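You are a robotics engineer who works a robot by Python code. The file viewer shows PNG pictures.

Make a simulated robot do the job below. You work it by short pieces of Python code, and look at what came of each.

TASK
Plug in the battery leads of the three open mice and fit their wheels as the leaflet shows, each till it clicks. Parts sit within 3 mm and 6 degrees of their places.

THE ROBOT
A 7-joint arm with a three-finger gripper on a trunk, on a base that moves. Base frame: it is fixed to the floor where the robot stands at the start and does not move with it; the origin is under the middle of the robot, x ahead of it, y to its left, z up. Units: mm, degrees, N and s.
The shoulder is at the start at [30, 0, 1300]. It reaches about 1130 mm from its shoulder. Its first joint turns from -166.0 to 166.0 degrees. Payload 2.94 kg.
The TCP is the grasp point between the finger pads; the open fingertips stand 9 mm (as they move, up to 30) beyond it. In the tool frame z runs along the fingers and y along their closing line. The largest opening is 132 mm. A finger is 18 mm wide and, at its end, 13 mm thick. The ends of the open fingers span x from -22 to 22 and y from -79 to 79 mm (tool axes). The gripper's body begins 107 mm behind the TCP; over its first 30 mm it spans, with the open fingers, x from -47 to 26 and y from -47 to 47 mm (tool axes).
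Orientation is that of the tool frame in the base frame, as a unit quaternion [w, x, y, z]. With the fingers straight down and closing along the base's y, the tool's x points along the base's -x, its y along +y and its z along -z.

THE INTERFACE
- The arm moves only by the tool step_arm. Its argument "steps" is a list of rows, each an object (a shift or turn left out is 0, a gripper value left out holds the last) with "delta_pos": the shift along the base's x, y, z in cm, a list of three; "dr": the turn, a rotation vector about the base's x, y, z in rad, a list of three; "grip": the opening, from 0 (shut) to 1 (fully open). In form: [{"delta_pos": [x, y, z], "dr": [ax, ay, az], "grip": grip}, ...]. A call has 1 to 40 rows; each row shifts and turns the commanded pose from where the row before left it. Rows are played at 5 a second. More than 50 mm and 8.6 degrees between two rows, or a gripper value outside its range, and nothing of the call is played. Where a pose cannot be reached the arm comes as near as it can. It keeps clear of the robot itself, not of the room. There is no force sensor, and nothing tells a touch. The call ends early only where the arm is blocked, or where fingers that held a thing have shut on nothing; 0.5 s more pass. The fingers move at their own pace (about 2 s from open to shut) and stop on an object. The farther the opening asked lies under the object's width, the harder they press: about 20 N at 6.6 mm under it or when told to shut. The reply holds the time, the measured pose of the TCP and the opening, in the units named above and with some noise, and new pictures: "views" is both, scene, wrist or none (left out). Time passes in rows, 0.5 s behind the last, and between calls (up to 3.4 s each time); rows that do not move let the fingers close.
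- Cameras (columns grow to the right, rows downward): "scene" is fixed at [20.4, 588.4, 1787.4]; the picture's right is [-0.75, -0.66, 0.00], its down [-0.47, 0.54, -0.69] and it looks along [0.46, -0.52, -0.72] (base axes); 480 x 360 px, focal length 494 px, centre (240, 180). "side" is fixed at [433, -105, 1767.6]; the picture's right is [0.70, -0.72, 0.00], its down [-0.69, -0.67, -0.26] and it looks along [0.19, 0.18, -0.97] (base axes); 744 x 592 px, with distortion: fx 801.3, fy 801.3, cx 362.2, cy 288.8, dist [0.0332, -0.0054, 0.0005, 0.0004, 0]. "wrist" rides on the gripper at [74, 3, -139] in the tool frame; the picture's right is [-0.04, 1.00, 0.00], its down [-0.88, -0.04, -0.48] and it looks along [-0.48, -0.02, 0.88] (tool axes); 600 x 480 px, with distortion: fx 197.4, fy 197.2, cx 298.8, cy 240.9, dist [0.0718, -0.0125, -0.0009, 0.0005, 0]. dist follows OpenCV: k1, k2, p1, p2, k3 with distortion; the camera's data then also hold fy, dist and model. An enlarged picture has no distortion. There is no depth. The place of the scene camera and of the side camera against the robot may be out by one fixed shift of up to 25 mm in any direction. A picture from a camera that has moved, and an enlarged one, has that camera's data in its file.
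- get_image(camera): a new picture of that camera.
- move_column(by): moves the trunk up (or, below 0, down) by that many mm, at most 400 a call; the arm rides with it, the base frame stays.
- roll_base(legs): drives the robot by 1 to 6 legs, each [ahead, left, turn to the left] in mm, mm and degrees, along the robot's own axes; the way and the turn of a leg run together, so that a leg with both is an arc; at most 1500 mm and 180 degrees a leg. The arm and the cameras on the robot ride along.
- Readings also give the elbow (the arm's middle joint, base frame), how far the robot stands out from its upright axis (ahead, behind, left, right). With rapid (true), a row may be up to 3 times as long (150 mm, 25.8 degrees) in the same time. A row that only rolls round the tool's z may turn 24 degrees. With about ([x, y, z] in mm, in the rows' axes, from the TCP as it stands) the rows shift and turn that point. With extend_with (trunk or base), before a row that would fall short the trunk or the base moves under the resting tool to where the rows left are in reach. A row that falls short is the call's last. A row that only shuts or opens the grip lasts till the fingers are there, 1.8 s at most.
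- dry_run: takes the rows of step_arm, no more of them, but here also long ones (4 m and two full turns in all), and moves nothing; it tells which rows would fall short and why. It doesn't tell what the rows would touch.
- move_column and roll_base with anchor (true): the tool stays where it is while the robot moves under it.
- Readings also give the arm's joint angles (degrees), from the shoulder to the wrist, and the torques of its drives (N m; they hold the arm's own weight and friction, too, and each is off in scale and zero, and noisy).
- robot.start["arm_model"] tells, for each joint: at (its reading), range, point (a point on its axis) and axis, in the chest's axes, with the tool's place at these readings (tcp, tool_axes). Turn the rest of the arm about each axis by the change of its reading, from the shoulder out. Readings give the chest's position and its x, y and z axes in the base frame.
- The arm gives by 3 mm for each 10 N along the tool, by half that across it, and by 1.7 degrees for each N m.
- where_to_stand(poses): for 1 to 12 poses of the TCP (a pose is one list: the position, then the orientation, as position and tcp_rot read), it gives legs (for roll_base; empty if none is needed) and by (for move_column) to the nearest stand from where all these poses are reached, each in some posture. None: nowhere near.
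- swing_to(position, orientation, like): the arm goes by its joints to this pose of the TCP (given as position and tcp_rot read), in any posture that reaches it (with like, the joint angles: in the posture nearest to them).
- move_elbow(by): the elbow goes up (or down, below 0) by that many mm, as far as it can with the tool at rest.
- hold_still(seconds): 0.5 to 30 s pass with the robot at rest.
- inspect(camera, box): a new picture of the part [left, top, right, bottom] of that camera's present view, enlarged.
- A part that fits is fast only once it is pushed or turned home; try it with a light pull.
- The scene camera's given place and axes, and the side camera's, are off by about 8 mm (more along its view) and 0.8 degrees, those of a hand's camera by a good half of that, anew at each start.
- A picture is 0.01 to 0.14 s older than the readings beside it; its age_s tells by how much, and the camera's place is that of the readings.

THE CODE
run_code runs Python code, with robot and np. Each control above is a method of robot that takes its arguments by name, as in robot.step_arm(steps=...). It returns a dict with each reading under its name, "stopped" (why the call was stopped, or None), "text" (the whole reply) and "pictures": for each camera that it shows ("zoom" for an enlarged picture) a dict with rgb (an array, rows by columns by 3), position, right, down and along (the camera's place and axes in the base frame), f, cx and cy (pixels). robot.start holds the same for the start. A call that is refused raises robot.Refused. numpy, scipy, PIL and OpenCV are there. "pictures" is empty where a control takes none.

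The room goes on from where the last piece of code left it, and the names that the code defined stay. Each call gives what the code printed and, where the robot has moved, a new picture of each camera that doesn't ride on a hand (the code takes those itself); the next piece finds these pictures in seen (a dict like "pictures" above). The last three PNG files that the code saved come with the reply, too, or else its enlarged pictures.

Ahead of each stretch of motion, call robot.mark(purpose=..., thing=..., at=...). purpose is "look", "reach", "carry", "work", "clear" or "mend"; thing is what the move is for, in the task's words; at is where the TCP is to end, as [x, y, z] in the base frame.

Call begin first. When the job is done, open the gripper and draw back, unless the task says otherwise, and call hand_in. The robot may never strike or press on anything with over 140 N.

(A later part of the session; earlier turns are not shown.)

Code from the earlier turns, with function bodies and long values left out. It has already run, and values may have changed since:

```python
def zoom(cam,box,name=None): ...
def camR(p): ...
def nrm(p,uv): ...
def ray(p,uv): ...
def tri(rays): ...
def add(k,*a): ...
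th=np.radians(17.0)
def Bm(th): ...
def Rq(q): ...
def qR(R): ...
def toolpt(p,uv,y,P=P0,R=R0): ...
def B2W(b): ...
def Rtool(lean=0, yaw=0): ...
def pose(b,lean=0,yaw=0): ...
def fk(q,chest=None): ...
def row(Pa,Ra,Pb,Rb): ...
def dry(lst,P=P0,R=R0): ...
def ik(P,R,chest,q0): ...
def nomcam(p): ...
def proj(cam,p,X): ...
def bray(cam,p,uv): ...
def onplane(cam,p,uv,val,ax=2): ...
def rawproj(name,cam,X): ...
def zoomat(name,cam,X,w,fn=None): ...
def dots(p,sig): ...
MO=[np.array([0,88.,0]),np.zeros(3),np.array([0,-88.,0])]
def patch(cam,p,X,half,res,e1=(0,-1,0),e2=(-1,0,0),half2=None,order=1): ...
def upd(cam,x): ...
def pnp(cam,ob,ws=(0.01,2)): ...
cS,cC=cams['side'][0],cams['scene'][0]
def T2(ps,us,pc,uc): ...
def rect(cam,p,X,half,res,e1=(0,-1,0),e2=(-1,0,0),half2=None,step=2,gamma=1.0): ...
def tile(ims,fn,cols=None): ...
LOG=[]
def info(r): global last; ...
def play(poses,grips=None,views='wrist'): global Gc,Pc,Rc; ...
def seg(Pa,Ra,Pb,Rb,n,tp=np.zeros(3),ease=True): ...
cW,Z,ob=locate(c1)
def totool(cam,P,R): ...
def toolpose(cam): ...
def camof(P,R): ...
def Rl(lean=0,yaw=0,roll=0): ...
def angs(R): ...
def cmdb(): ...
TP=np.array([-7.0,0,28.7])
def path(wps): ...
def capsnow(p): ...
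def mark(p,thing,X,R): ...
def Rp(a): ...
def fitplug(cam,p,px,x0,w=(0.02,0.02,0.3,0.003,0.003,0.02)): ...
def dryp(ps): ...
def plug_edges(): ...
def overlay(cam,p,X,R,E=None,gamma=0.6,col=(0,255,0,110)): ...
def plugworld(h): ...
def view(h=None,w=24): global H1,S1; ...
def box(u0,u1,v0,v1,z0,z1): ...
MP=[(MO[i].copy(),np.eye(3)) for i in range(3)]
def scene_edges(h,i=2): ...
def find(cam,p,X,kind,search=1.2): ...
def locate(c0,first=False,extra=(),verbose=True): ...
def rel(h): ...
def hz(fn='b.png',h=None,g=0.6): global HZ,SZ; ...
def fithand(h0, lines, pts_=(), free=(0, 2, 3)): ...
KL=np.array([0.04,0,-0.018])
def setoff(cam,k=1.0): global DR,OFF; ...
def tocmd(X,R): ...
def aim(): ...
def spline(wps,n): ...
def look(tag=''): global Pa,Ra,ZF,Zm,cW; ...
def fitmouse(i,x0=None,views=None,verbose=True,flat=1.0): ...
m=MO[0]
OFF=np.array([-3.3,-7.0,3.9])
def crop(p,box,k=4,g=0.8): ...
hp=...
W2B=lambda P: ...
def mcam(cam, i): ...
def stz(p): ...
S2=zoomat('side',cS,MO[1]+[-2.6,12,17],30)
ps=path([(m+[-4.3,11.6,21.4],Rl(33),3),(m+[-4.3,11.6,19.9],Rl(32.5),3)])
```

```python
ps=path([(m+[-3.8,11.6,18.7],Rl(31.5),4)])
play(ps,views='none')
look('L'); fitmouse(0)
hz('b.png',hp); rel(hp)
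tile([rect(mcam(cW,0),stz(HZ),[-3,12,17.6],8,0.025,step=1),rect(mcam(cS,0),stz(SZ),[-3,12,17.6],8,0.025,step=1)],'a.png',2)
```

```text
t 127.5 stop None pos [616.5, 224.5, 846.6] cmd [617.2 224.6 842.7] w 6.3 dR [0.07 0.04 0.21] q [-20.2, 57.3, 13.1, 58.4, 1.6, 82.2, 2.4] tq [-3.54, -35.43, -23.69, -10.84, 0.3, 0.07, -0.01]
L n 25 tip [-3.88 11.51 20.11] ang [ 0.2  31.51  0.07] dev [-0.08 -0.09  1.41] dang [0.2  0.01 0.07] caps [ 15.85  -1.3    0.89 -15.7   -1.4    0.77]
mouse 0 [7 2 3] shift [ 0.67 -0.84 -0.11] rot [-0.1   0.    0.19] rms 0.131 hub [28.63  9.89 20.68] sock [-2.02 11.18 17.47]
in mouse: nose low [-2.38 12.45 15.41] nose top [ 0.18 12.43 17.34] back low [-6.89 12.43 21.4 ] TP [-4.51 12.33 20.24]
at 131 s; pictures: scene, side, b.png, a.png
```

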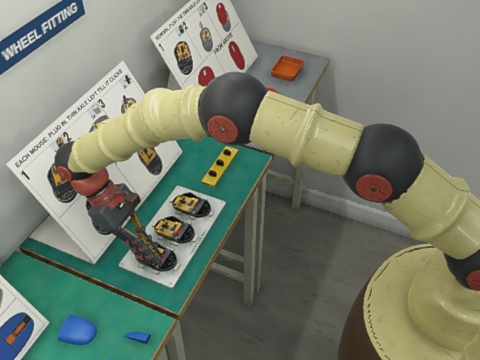

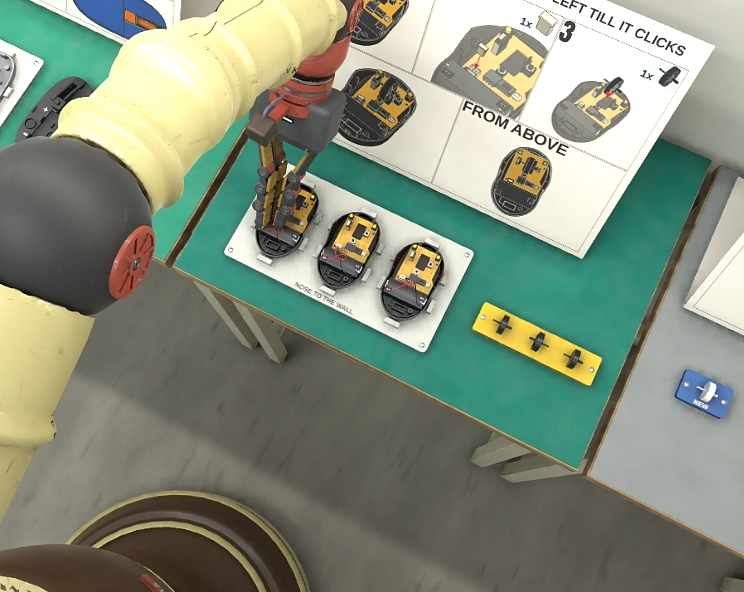

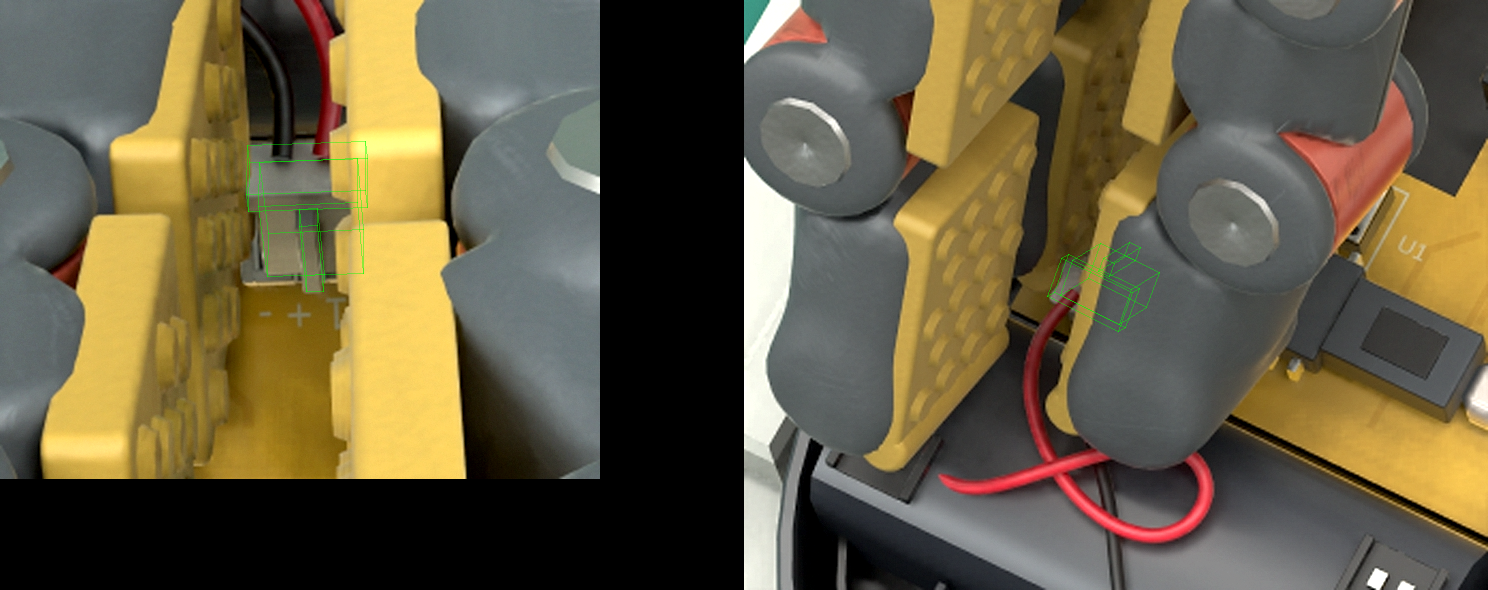

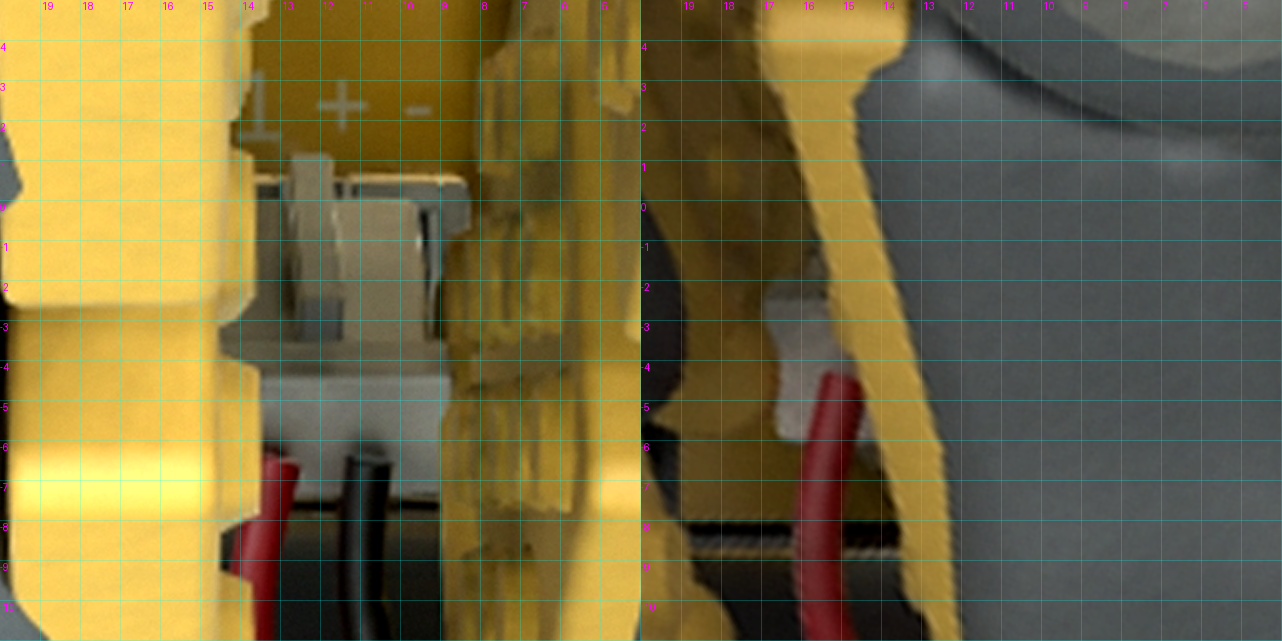

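```python
ps=path([(m+[-3.2,11.3,18.6],Rl(34),3),(m+[-1.4,11.3,18.7],Rl(34),4)])
play(ps,views='none')
look('L'); fitmouse(0)
hz('b.png',hp); rel(hp)
tile([rect(mcam(cW,0),stz(HZ),[-3,12,17.6],8,0.025,step=1),rect(mcam(cS,0),stz(SZ),[-3,12,17.6],8,0.025,step=1)],'a.png',2)
```

```text
t 132.3 stop None pos [618.5, 224.3, 845.2] cmd [620.7 225.3 842.3] w 6.3 dR [0.02 0.17 0.08] q [-20.1, 60.2, 11.7, 55.4, 1.7, 86.2, 2.4] tq [-3.82, -34.47, -23.21, -11.99, 0.49, -1.12, 0.07]
L n 25 tip [-2.62 11.91 20.62] ang [ 0.23 33.97  0.04] dev [-1.22  0.61  1.92] dang [ 0.23 -0.03  0.04] caps [ 15.85  -1.3    0.87 -15.65  -1.4    0.78]
mouse 0 [7 2 3] shift [ 0.78 -0.67 -0.25] rot [-0.08  0.11 -0.4 ] rms 0.06 hub [28.89  9.77 20.48] sock [-1.75 11.38 17.34]
in mouse: nose low [-1.6  12.67 15.97] nose top [ 1.04 12.67 17.79] back low [-5.86 12.6  22.14] TP [-3.53 12.52 20.88]
at 133 s; pictures: scene, side, b.png, a.png
```

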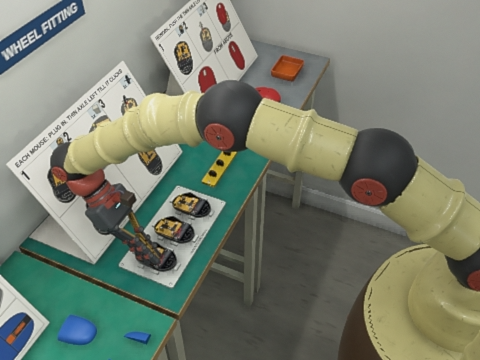

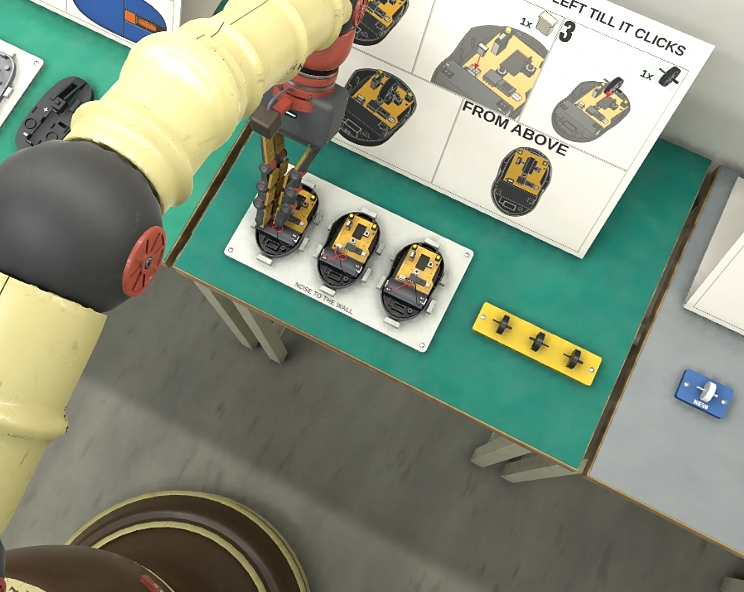

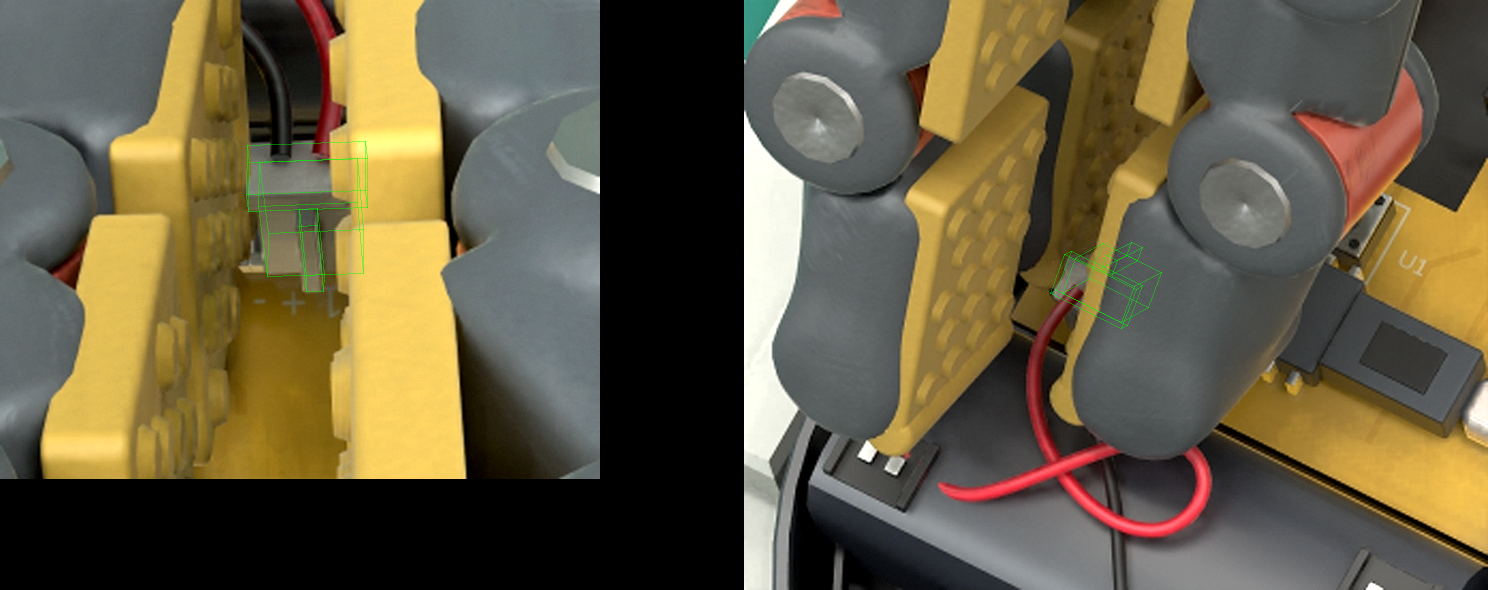

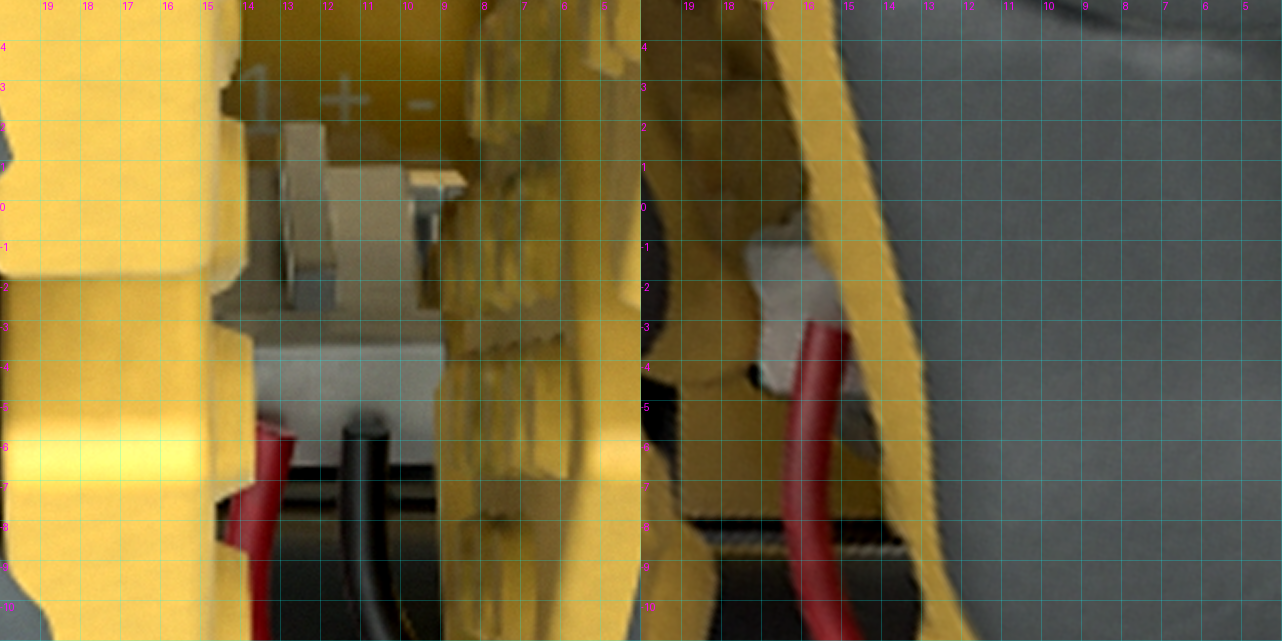

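```python
ps=path([(m+[-0.3,10.9,18.8],Rl(34),3)])
play(ps,views='none')
look('L'); fitmouse(0)
hz('b.png',hp); rel(hp)
tile([rect(mcam(cW,0),stz(HZ),[-3,12,17.6],8,0.025,step=1),rect(mcam(cS,0),stz(SZ),[-3,12,17.6],8,0.025,step=1)],'a.png',2)
```

```text
t 133.8 stop None pos [619.5, 222.9, 845.7] cmd [621.9 225.3 842.4] w 6.3 dR [-0.01  0.42  0.09] q [-20.1, 60.7, 11.5, 54.8, 1.7, 86.8, 2.4] tq [-2.74, -36.77, -24.57, -12.31, 0.04, -1.56, 0.01]
L n 25 tip [-2.31 11.88 20.78] ang [ 0.3  34.32  0.05] dev [-2.01  0.98  1.98] dang [0.3  0.32 0.05] caps [ 15.85  -1.3    0.86 -15.65  -1.4    0.78]
mouse 0 [7 2 3] shift [ 0.83 -0.64 -0.14] rot [-0.13  0.01 -0.79] rms 0.039 hub [28.97  9.62 20.63] sock [-1.65 11.44 17.43]
in mouse: nose low [-1.42 12.59 16.02] nose top [ 1.22 12.62 17.82] back low [-5.64 12.48 22.22] TP [-3.31 12.43 20.94]
at 134 s; pictures: scene, side, b.png, a.png
```

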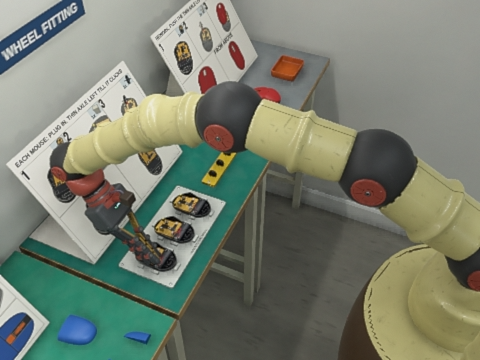

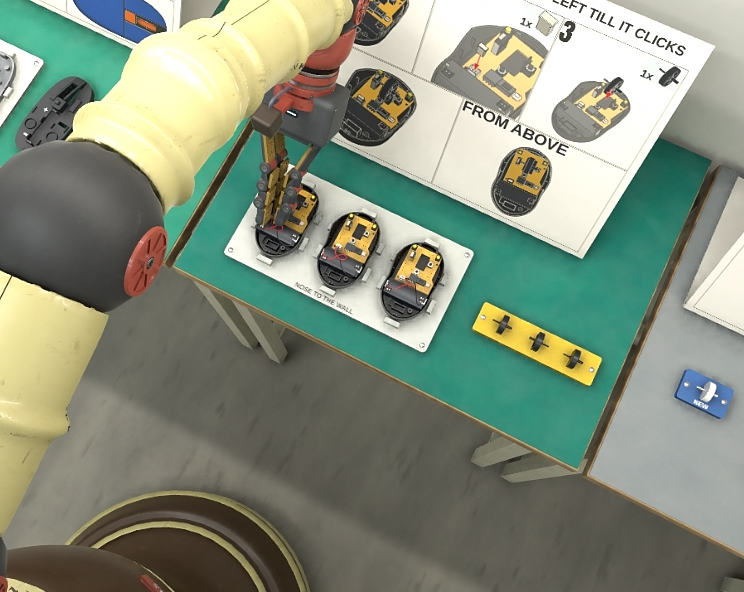

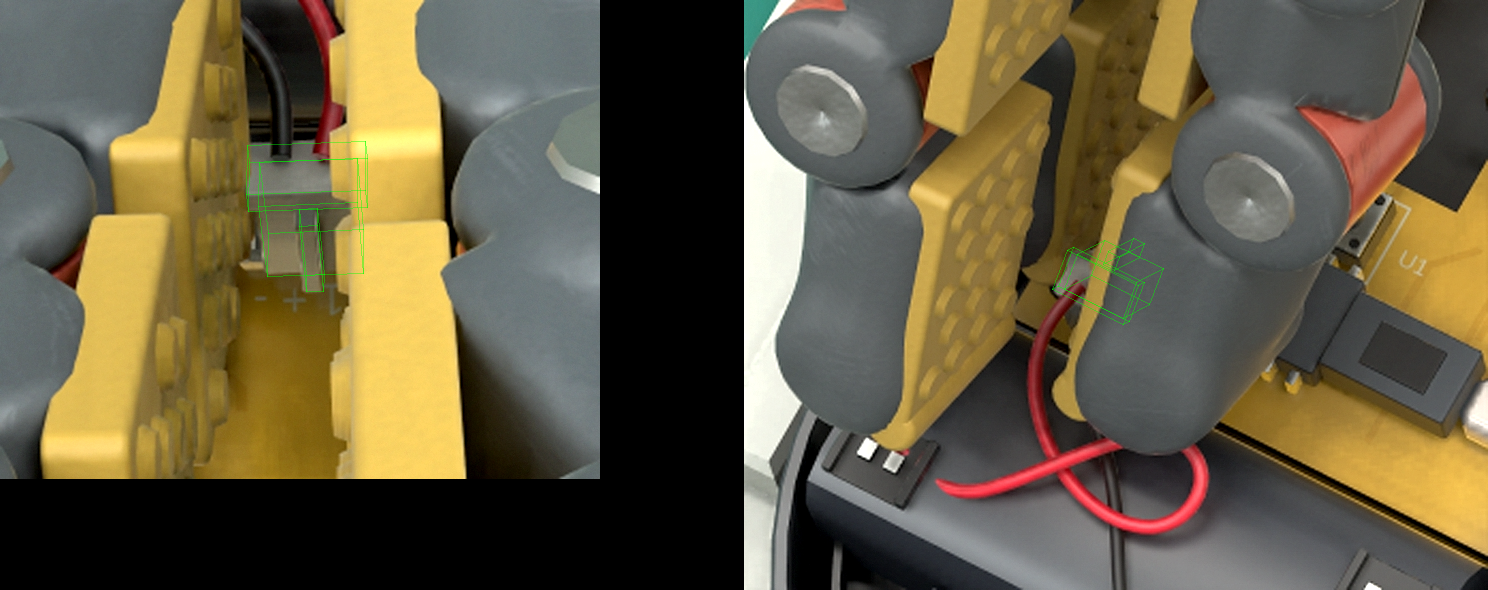

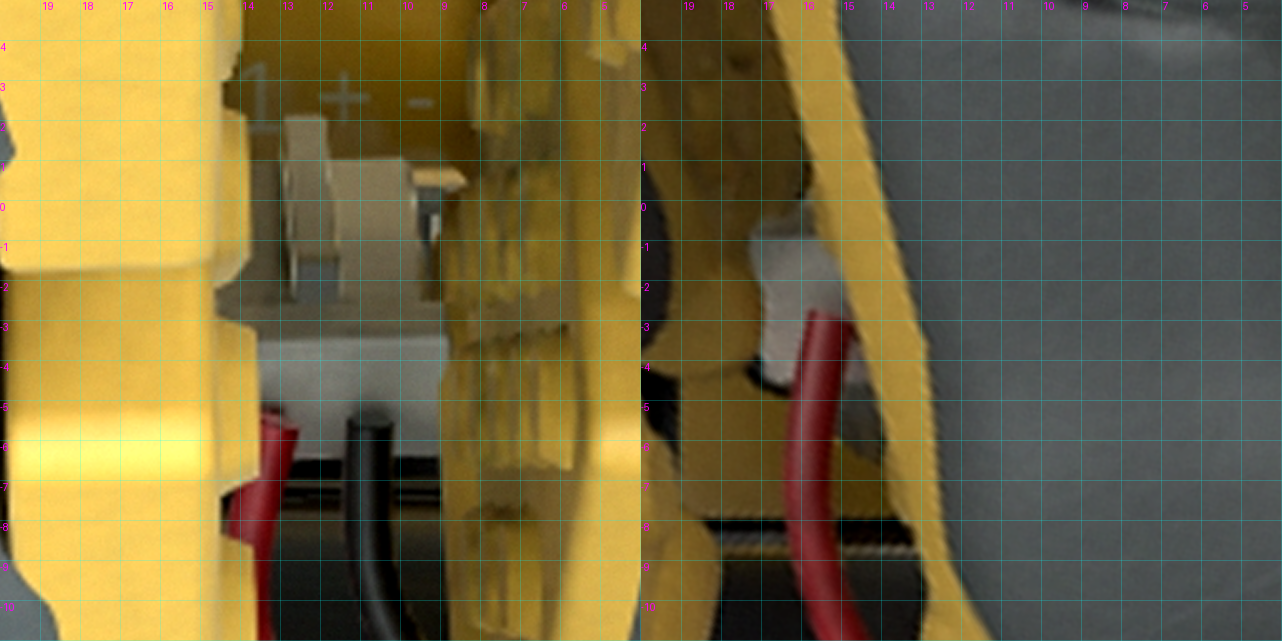

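```python
ps=path([(m+[-0.9,11.2,20.3],Rl(32),4)])
play(ps,views='none')
look('L'); fitmouse(0)
hz('b.png',hp); rel(hp)
tile([rect(mcam(cW,0),stz(HZ),[-3,12,17.6],8,0.025,step=1),rect(mcam(cS,0),stz(SZ),[-3,12,17.6],8,0.025,step=1)],'a.png',2)
```

```text
t 135.0 stop None pos [617.8, 225.0, 845.9] cmd [620.4 225.1 844.2] w 6.3 dR [0.03 0.6  0.09] q [-20.1, 58.6, 12.5, 56.9, 1.7, 84.1, 2.4] tq [-3.65, -35.07, -24.73, -12.36, 0.19, -0.31, -0.04]
L n 25 tip [-2.32 11.81 20.75] ang [ 0.31 32.51  0.03] dev [-1.42  0.61  0.45] dang [0.31 0.51 0.03] caps [ 15.85  -1.3    0.87 -15.7   -1.4    0.8 ]
mouse 0 [7 2 3] shift [ 0.8  -0.52 -0.14] rot [-0.11  0.04 -1.17] rms 0.037 hub [29.02  9.55 20.62] sock [-1.59 11.56 17.44]
in mouse: nose low [-1.34 12.4  16.05] nose top [ 1.25 12.44 17.93] back low [-5.75 12.27 22.11] TP [-3.39 12.22 20.91]
at 135 s; pictures: scene, side, b.png, a.png
```

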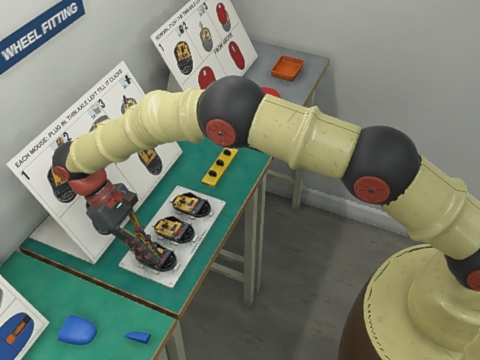

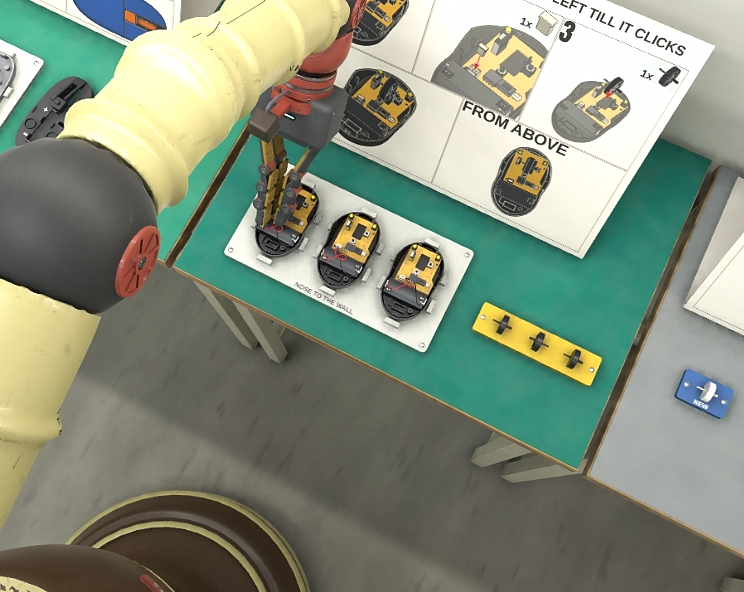

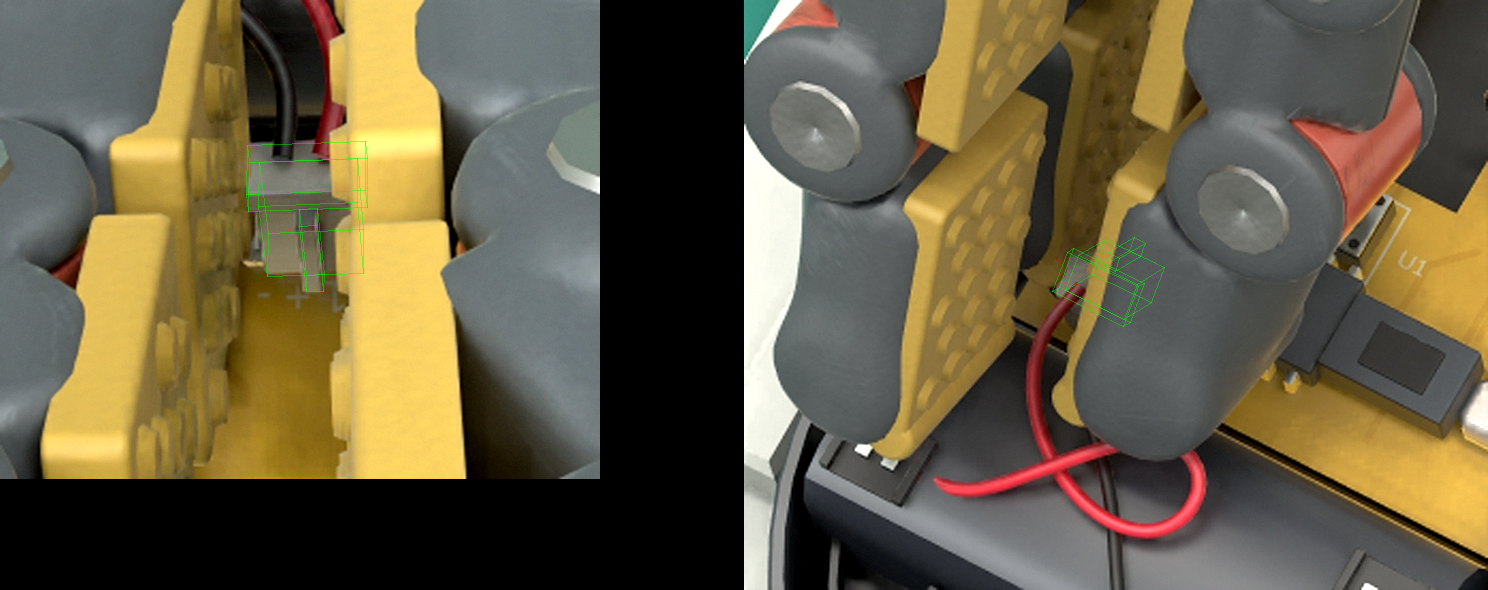

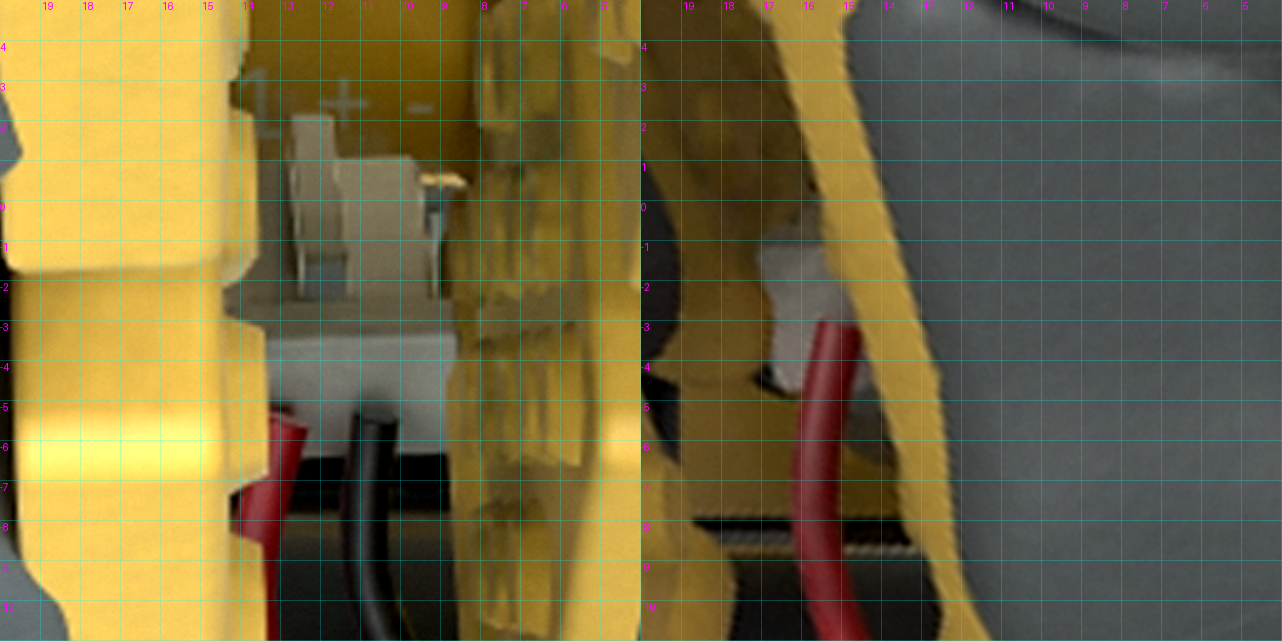

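```python
ps=path([(m+[0.7,11.2,20.0],Rl(31),4)])
play(ps,views='none')
look('L'); fitmouse(0)
hz('b.png',hp); rel(hp)
tile([rect(mcam(cW,0),stz(HZ),[-3,12,17.6],8,0.025,step=1),rect(mcam(cS,0),stz(SZ),[-3,12,17.6],8,0.025,step=1)],'a.png',2)
```

```text
t 136.1 stop None pos [617.7, 225.2, 846.0] cmd [621.5 225.5 844.1] w 6.3 dR [-0.5   0.67  0.07] q [-20.3, 58.0, 12.8, 57.5, 1.4, 83.1, 2.7] tq [-3.81, -36.69, -26.25, -13.15, 0.38, -1.45, -0.02]
L n 25 tip [-2.07 11.88 20.71] ang [ 0.01 31.74  0.03] dev [-2.77  0.68  0.71] dang [0.01 0.74 0.03] caps [ 15.85  -1.3    0.87 -15.7   -1.4    0.79]
mouse 0 [7 2 3] shift [ 0.89 -0.31 -0.19] rot [-0.11  0.02 -1.71] rms 0.037 hub [29.2   9.49 20.58] sock [-1.4  11.79 17.39]
in mouse: nose low [-1.21 12.23 16.08] nose top [ 1.35 12.3  18.  ] back low [-5.7  12.08 22.08] TP [-3.32 12.06 20.91]
at 136 s; pictures: scene, side, b.png, a.png
```

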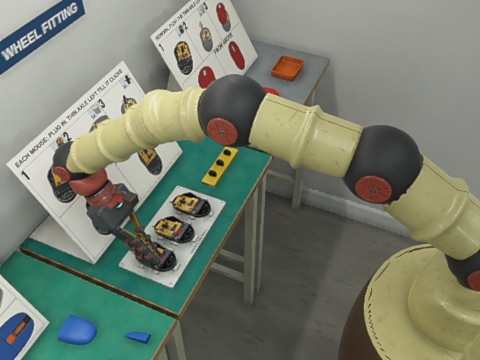

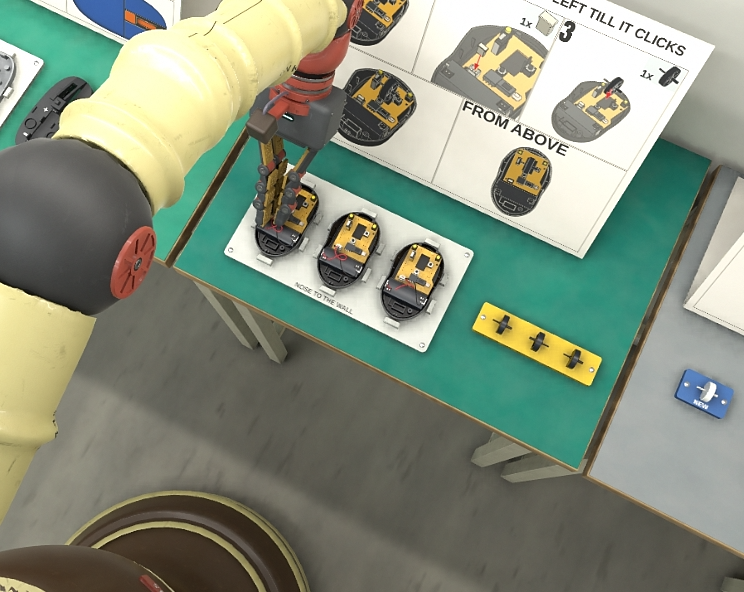

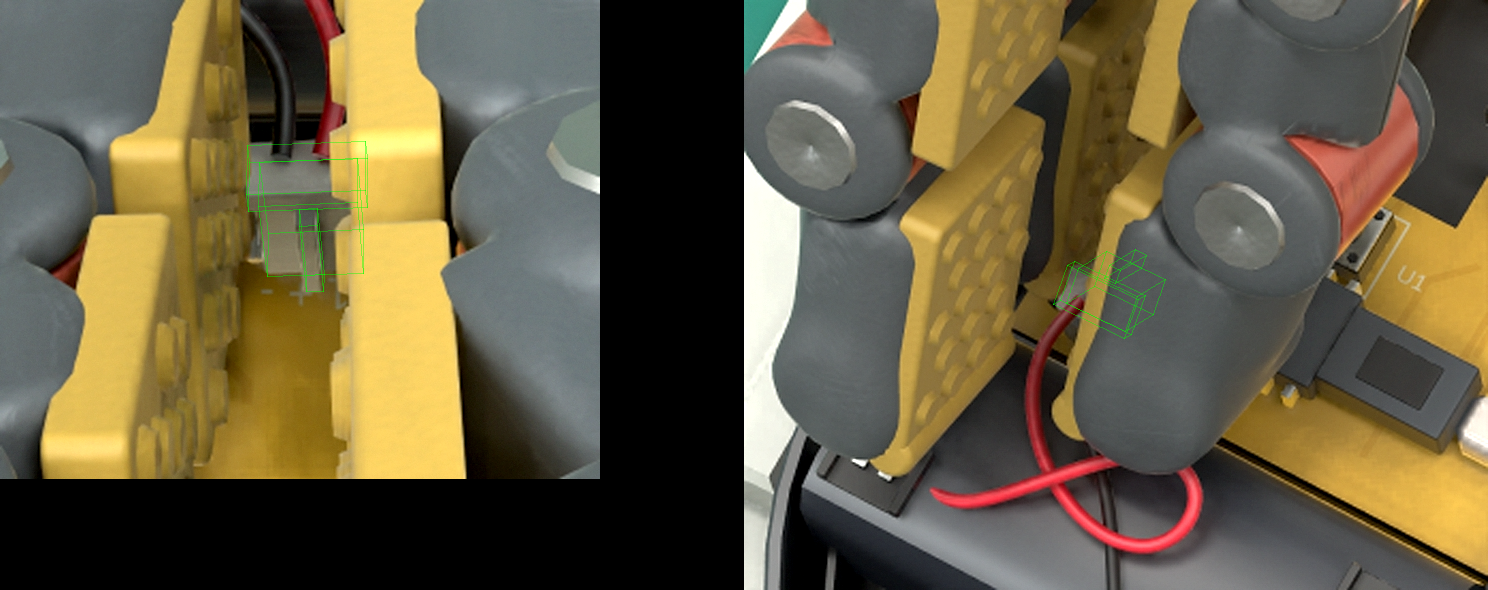

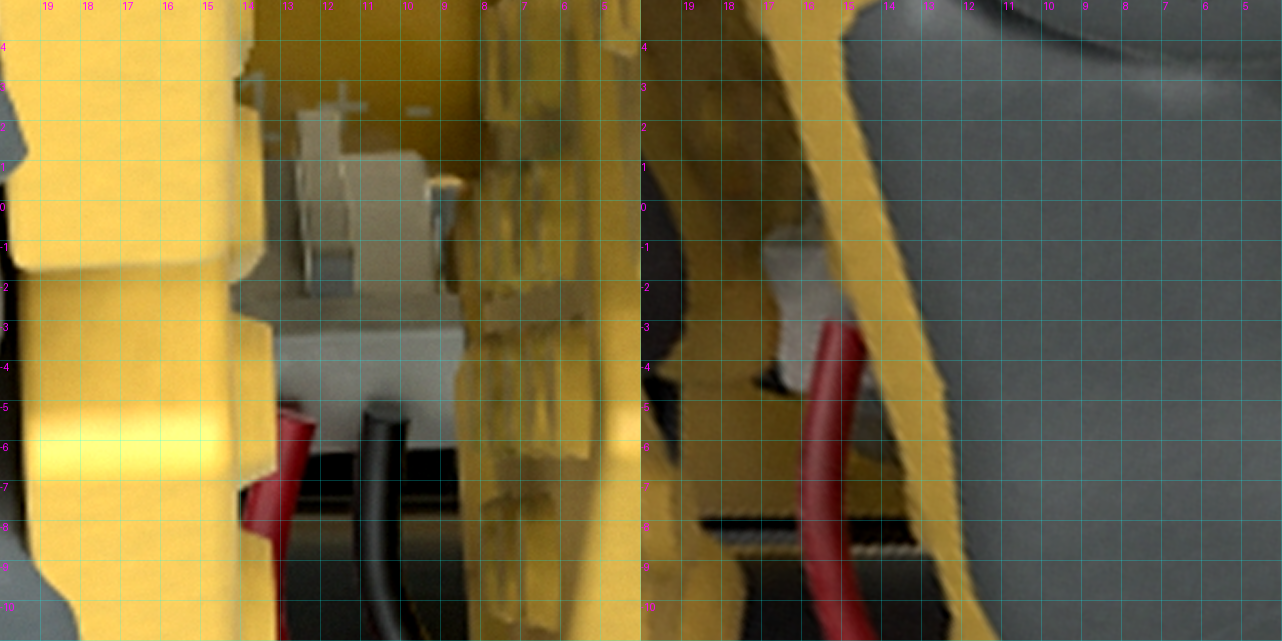

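```python
ps=path([(m+[2.5,11.2,20.0],Rl(30.5),4)])
play(ps,views='none')
look('L'); fitmouse(0)
hz('b.png',hp); rel(hp)
tile([rect(mcam(cW,0),stz(HZ),[-3,12,17.6],8,0.025,step=1),rect(mcam(cS,0),stz(SZ),[-3,12,17.6],8,0.025,step=1)],'a.png',2)
```

```text
t 137.0 stop None pos [620.6, 226.0, 846.8] cmd [623.  225.9 844.1] w 6.3 dR [-0.11  0.75  0.06] q [-20.1, 57.9, 12.8, 57.5, 1.7, 82.6, 2.4] tq [-3.31, -35.61, -25.06, -13.08, 0.02, -2.32, -0.06]
L n 25 tip [-0.39 12.13 20.86] ang [ 0.34 31.27  0.03] dev [-2.89  0.93  0.86] dang [0.34 0.77 0.03] caps [ 15.9   -1.3    0.87 -15.75  -1.4    0.82]
mouse 0 [8 2 3] shift [ 0.93 -0.03 -0.18] rot [-0.1   0.04 -2.2 ] rms 0.038 hub [29.33  9.52 20.58] sock [-1.24 12.09 17.4 ]
in mouse: nose low [ 0.35 12.29 16.25] nose top [ 2.89 12.38 18.19] back low [-4.2  12.07 22.21] TP [-1.8  12.07 21.07]
at 137 s; pictures: scene, side, b.png, a.png
```

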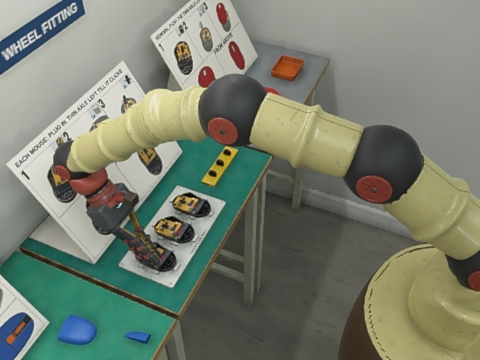

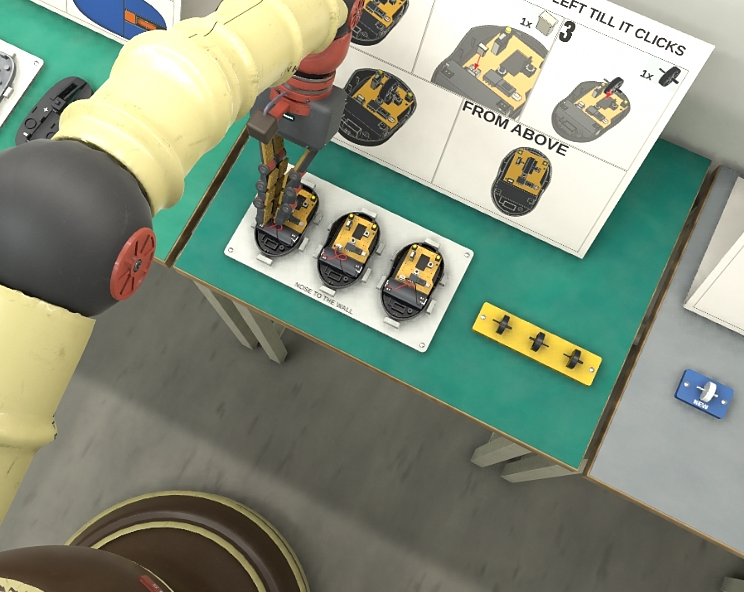

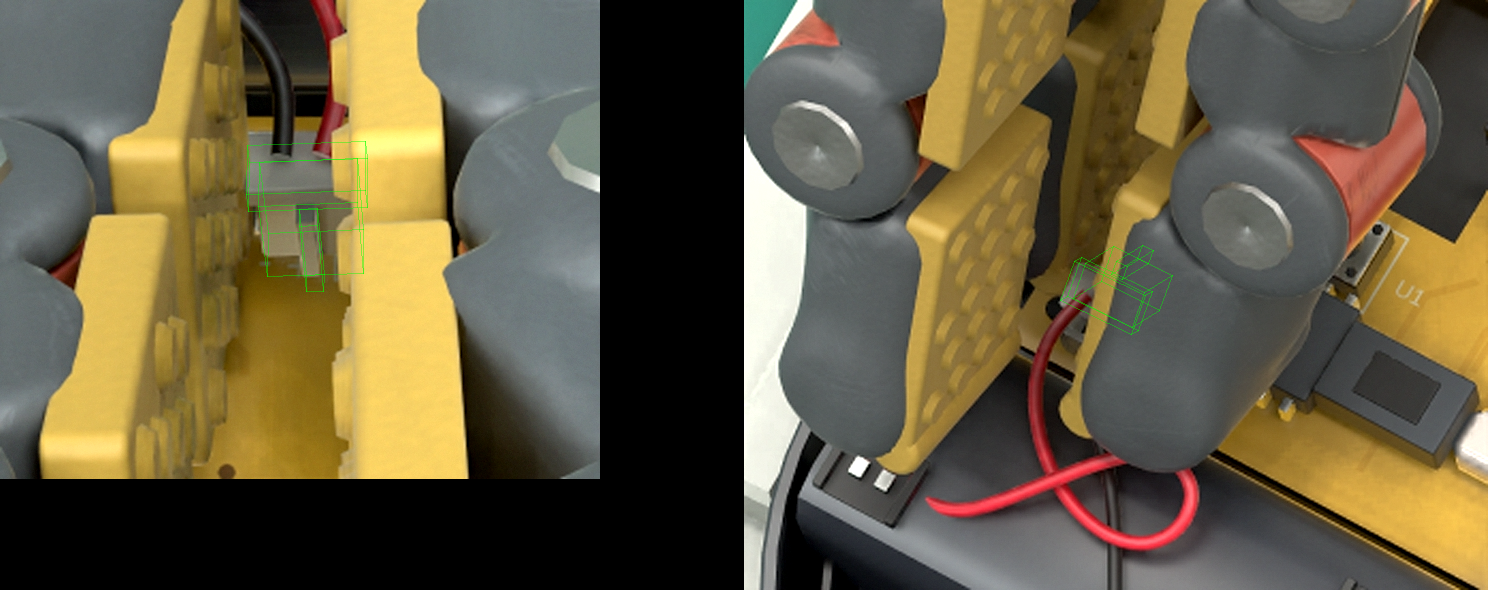

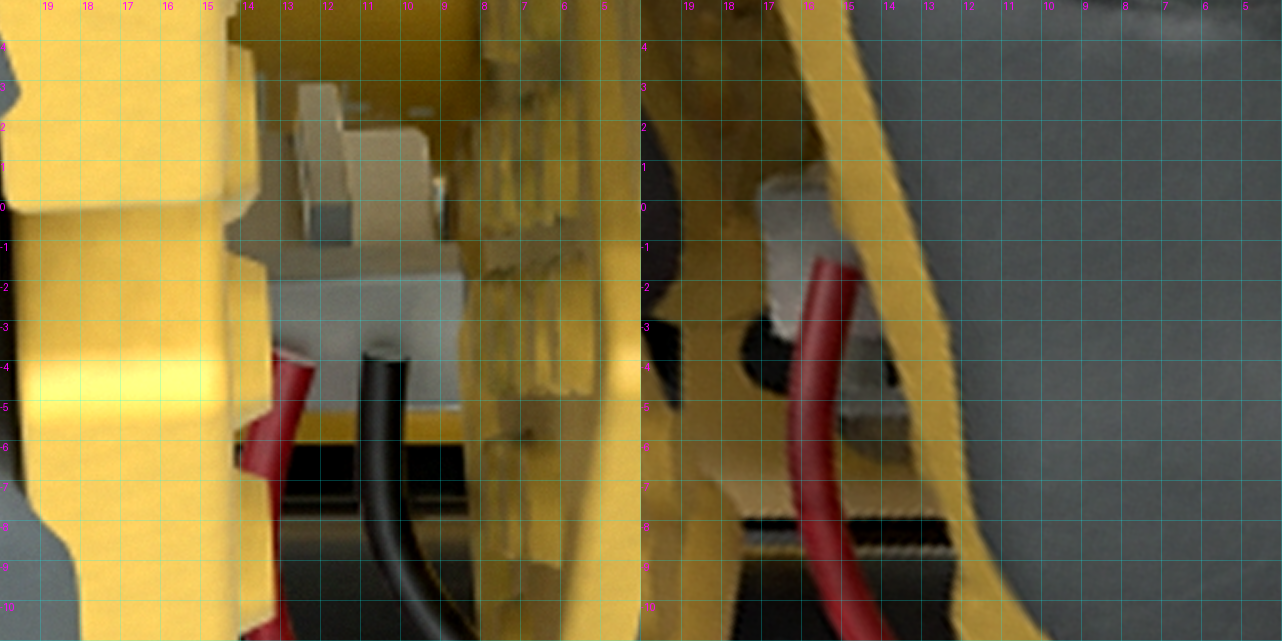

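```python
tile([crop(HZ,[210,110,380,320]),crop(SZ,[280,210,400,360],5)],'a.png')
hp=fithand([-4.2,0.1,28.7,29,0,0],[(cW,HZ,'bt',(280,192)),(cW,HZ,'ft',(280,205)),(cW,HZ,'nt',(285,256)),(cW,HZ,'rf',(311,276)),(cS,SZ,'bt',(338,262)),(cS,SZ,'bb',(321,304))])
rel(hp); hz('b.png',hp)
```

```text
hand [-3.55  0.1  28.24 29.35  0.    0.  ] res [-0.02  0.04 -0.   -0.02 -0.09  0.09]
in mouse: nose low [-0.84 12.24 16.72] nose top [ 1.95 12.34 18.29] back low [-4.52 12.05 23.25] TP [-1.8  12.07 21.07]
at 137 s; pictures: a.png, b.png
```

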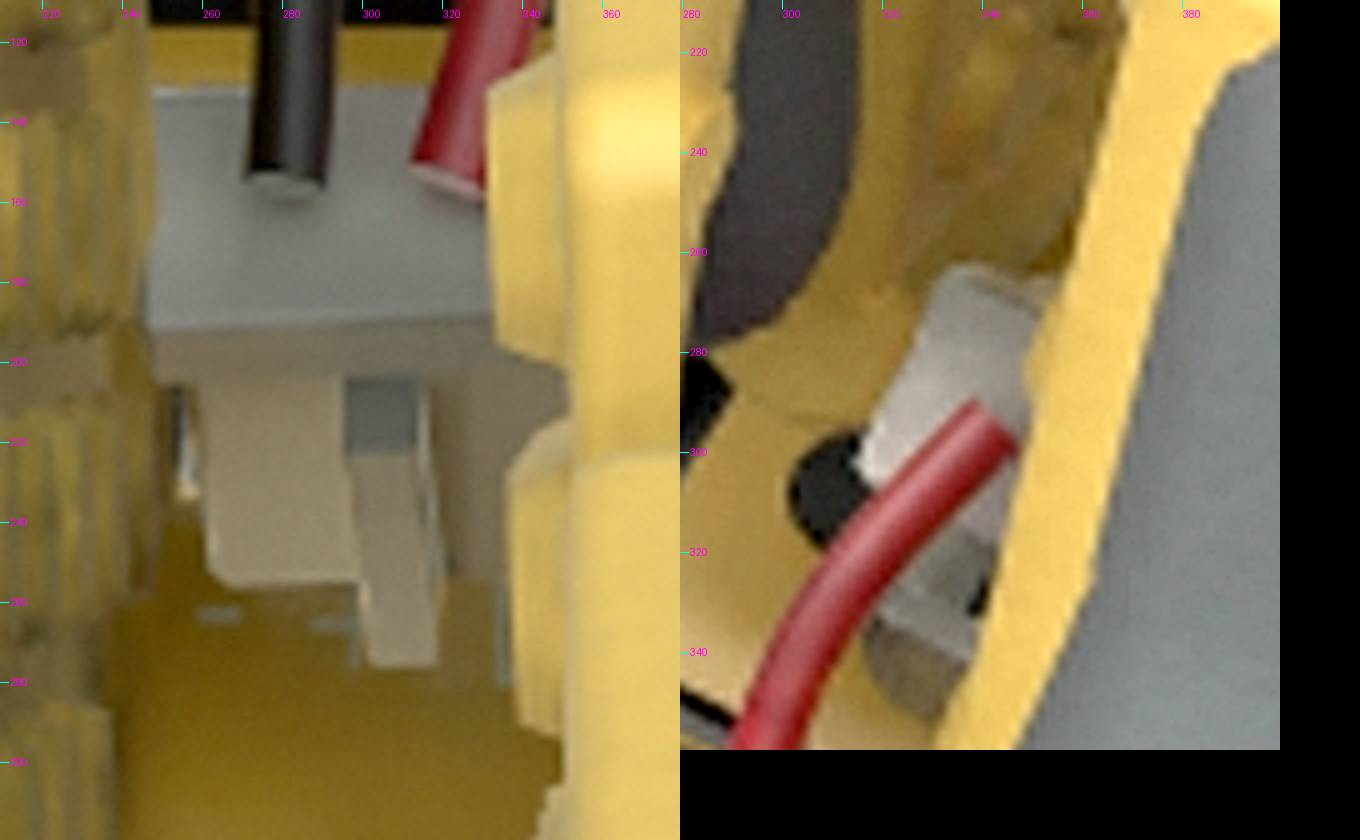

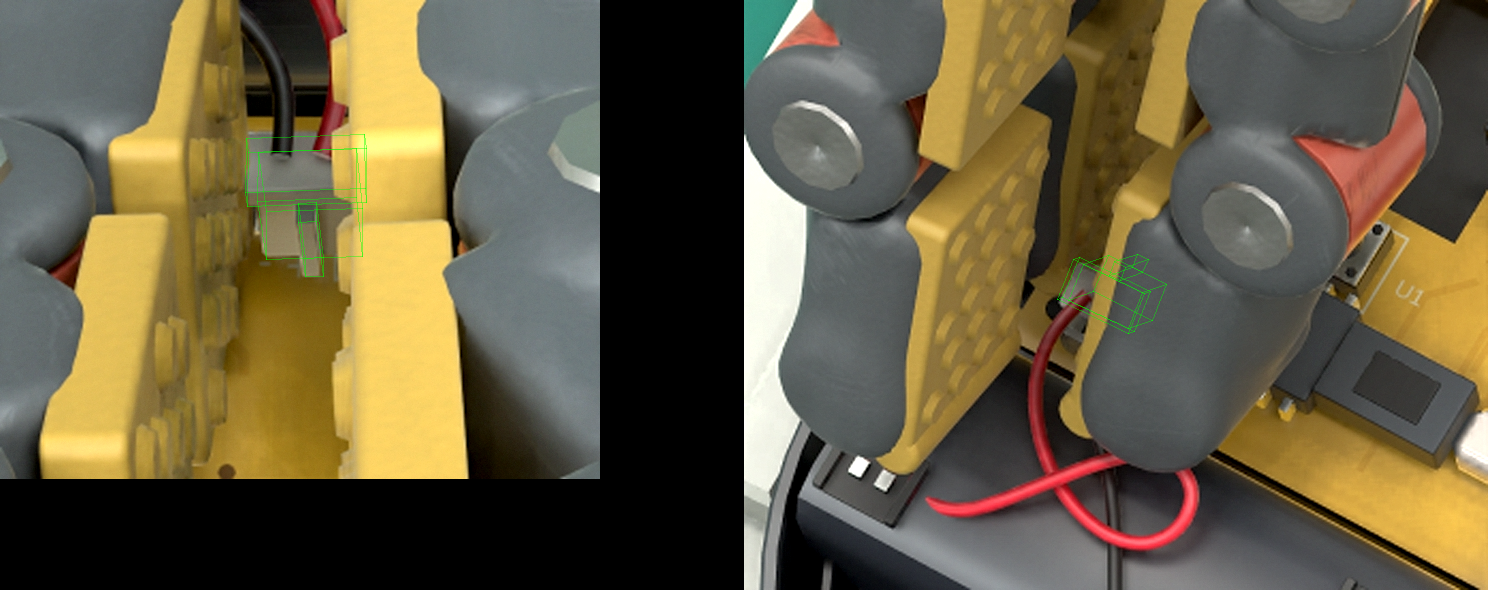

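```python
ps=path([(m+[3.6,11.3,19.7],Rl(30),4)])
play(ps,views='none')
look('L'); fitmouse(0)
hz('b.png',hp); rel(hp)
tile([crop(HZ,[210,110,380,320]),crop(SZ,[280,210,400,360],5)],'a.png')
```

```text
t 138.0 stop None pos [621.3, 225.4, 847.3] cmd [623.8 226.3 843.9] w 6.3 dR [-0.31  0.86  0.09] q [-20.2, 57.6, 12.9, 57.7, 1.6, 82.0, 2.5] tq [-3.41, -35.26, -24.63, -13.12, 0.16, -1.59, -0.06]
L n 25 tip [ 1.73 12.12 21.01] ang [ 0.27 30.7   0.03] dev [-1.87  0.82  1.31] dang [0.27 0.7  0.03] caps [ 15.85  -1.3    0.87 -15.7   -1.4    0.81]
mouse 0 [8 2 2] shift [ 0.9   0.01 -0.19] rot [ 0.02  0.01 -2.45] rms 0.039 hub [29.33  9.39 20.61] sock [-1.24 12.1  17.42]
in mouse: nose low [ 1.32 12.31 16.86] nose top [ 4.09 12.42 18.45] back low [-2.42 12.11 23.35] TP [ 0.31 12.14 21.19]
at 138 s; pictures: scene, side, b.png, a.png
```

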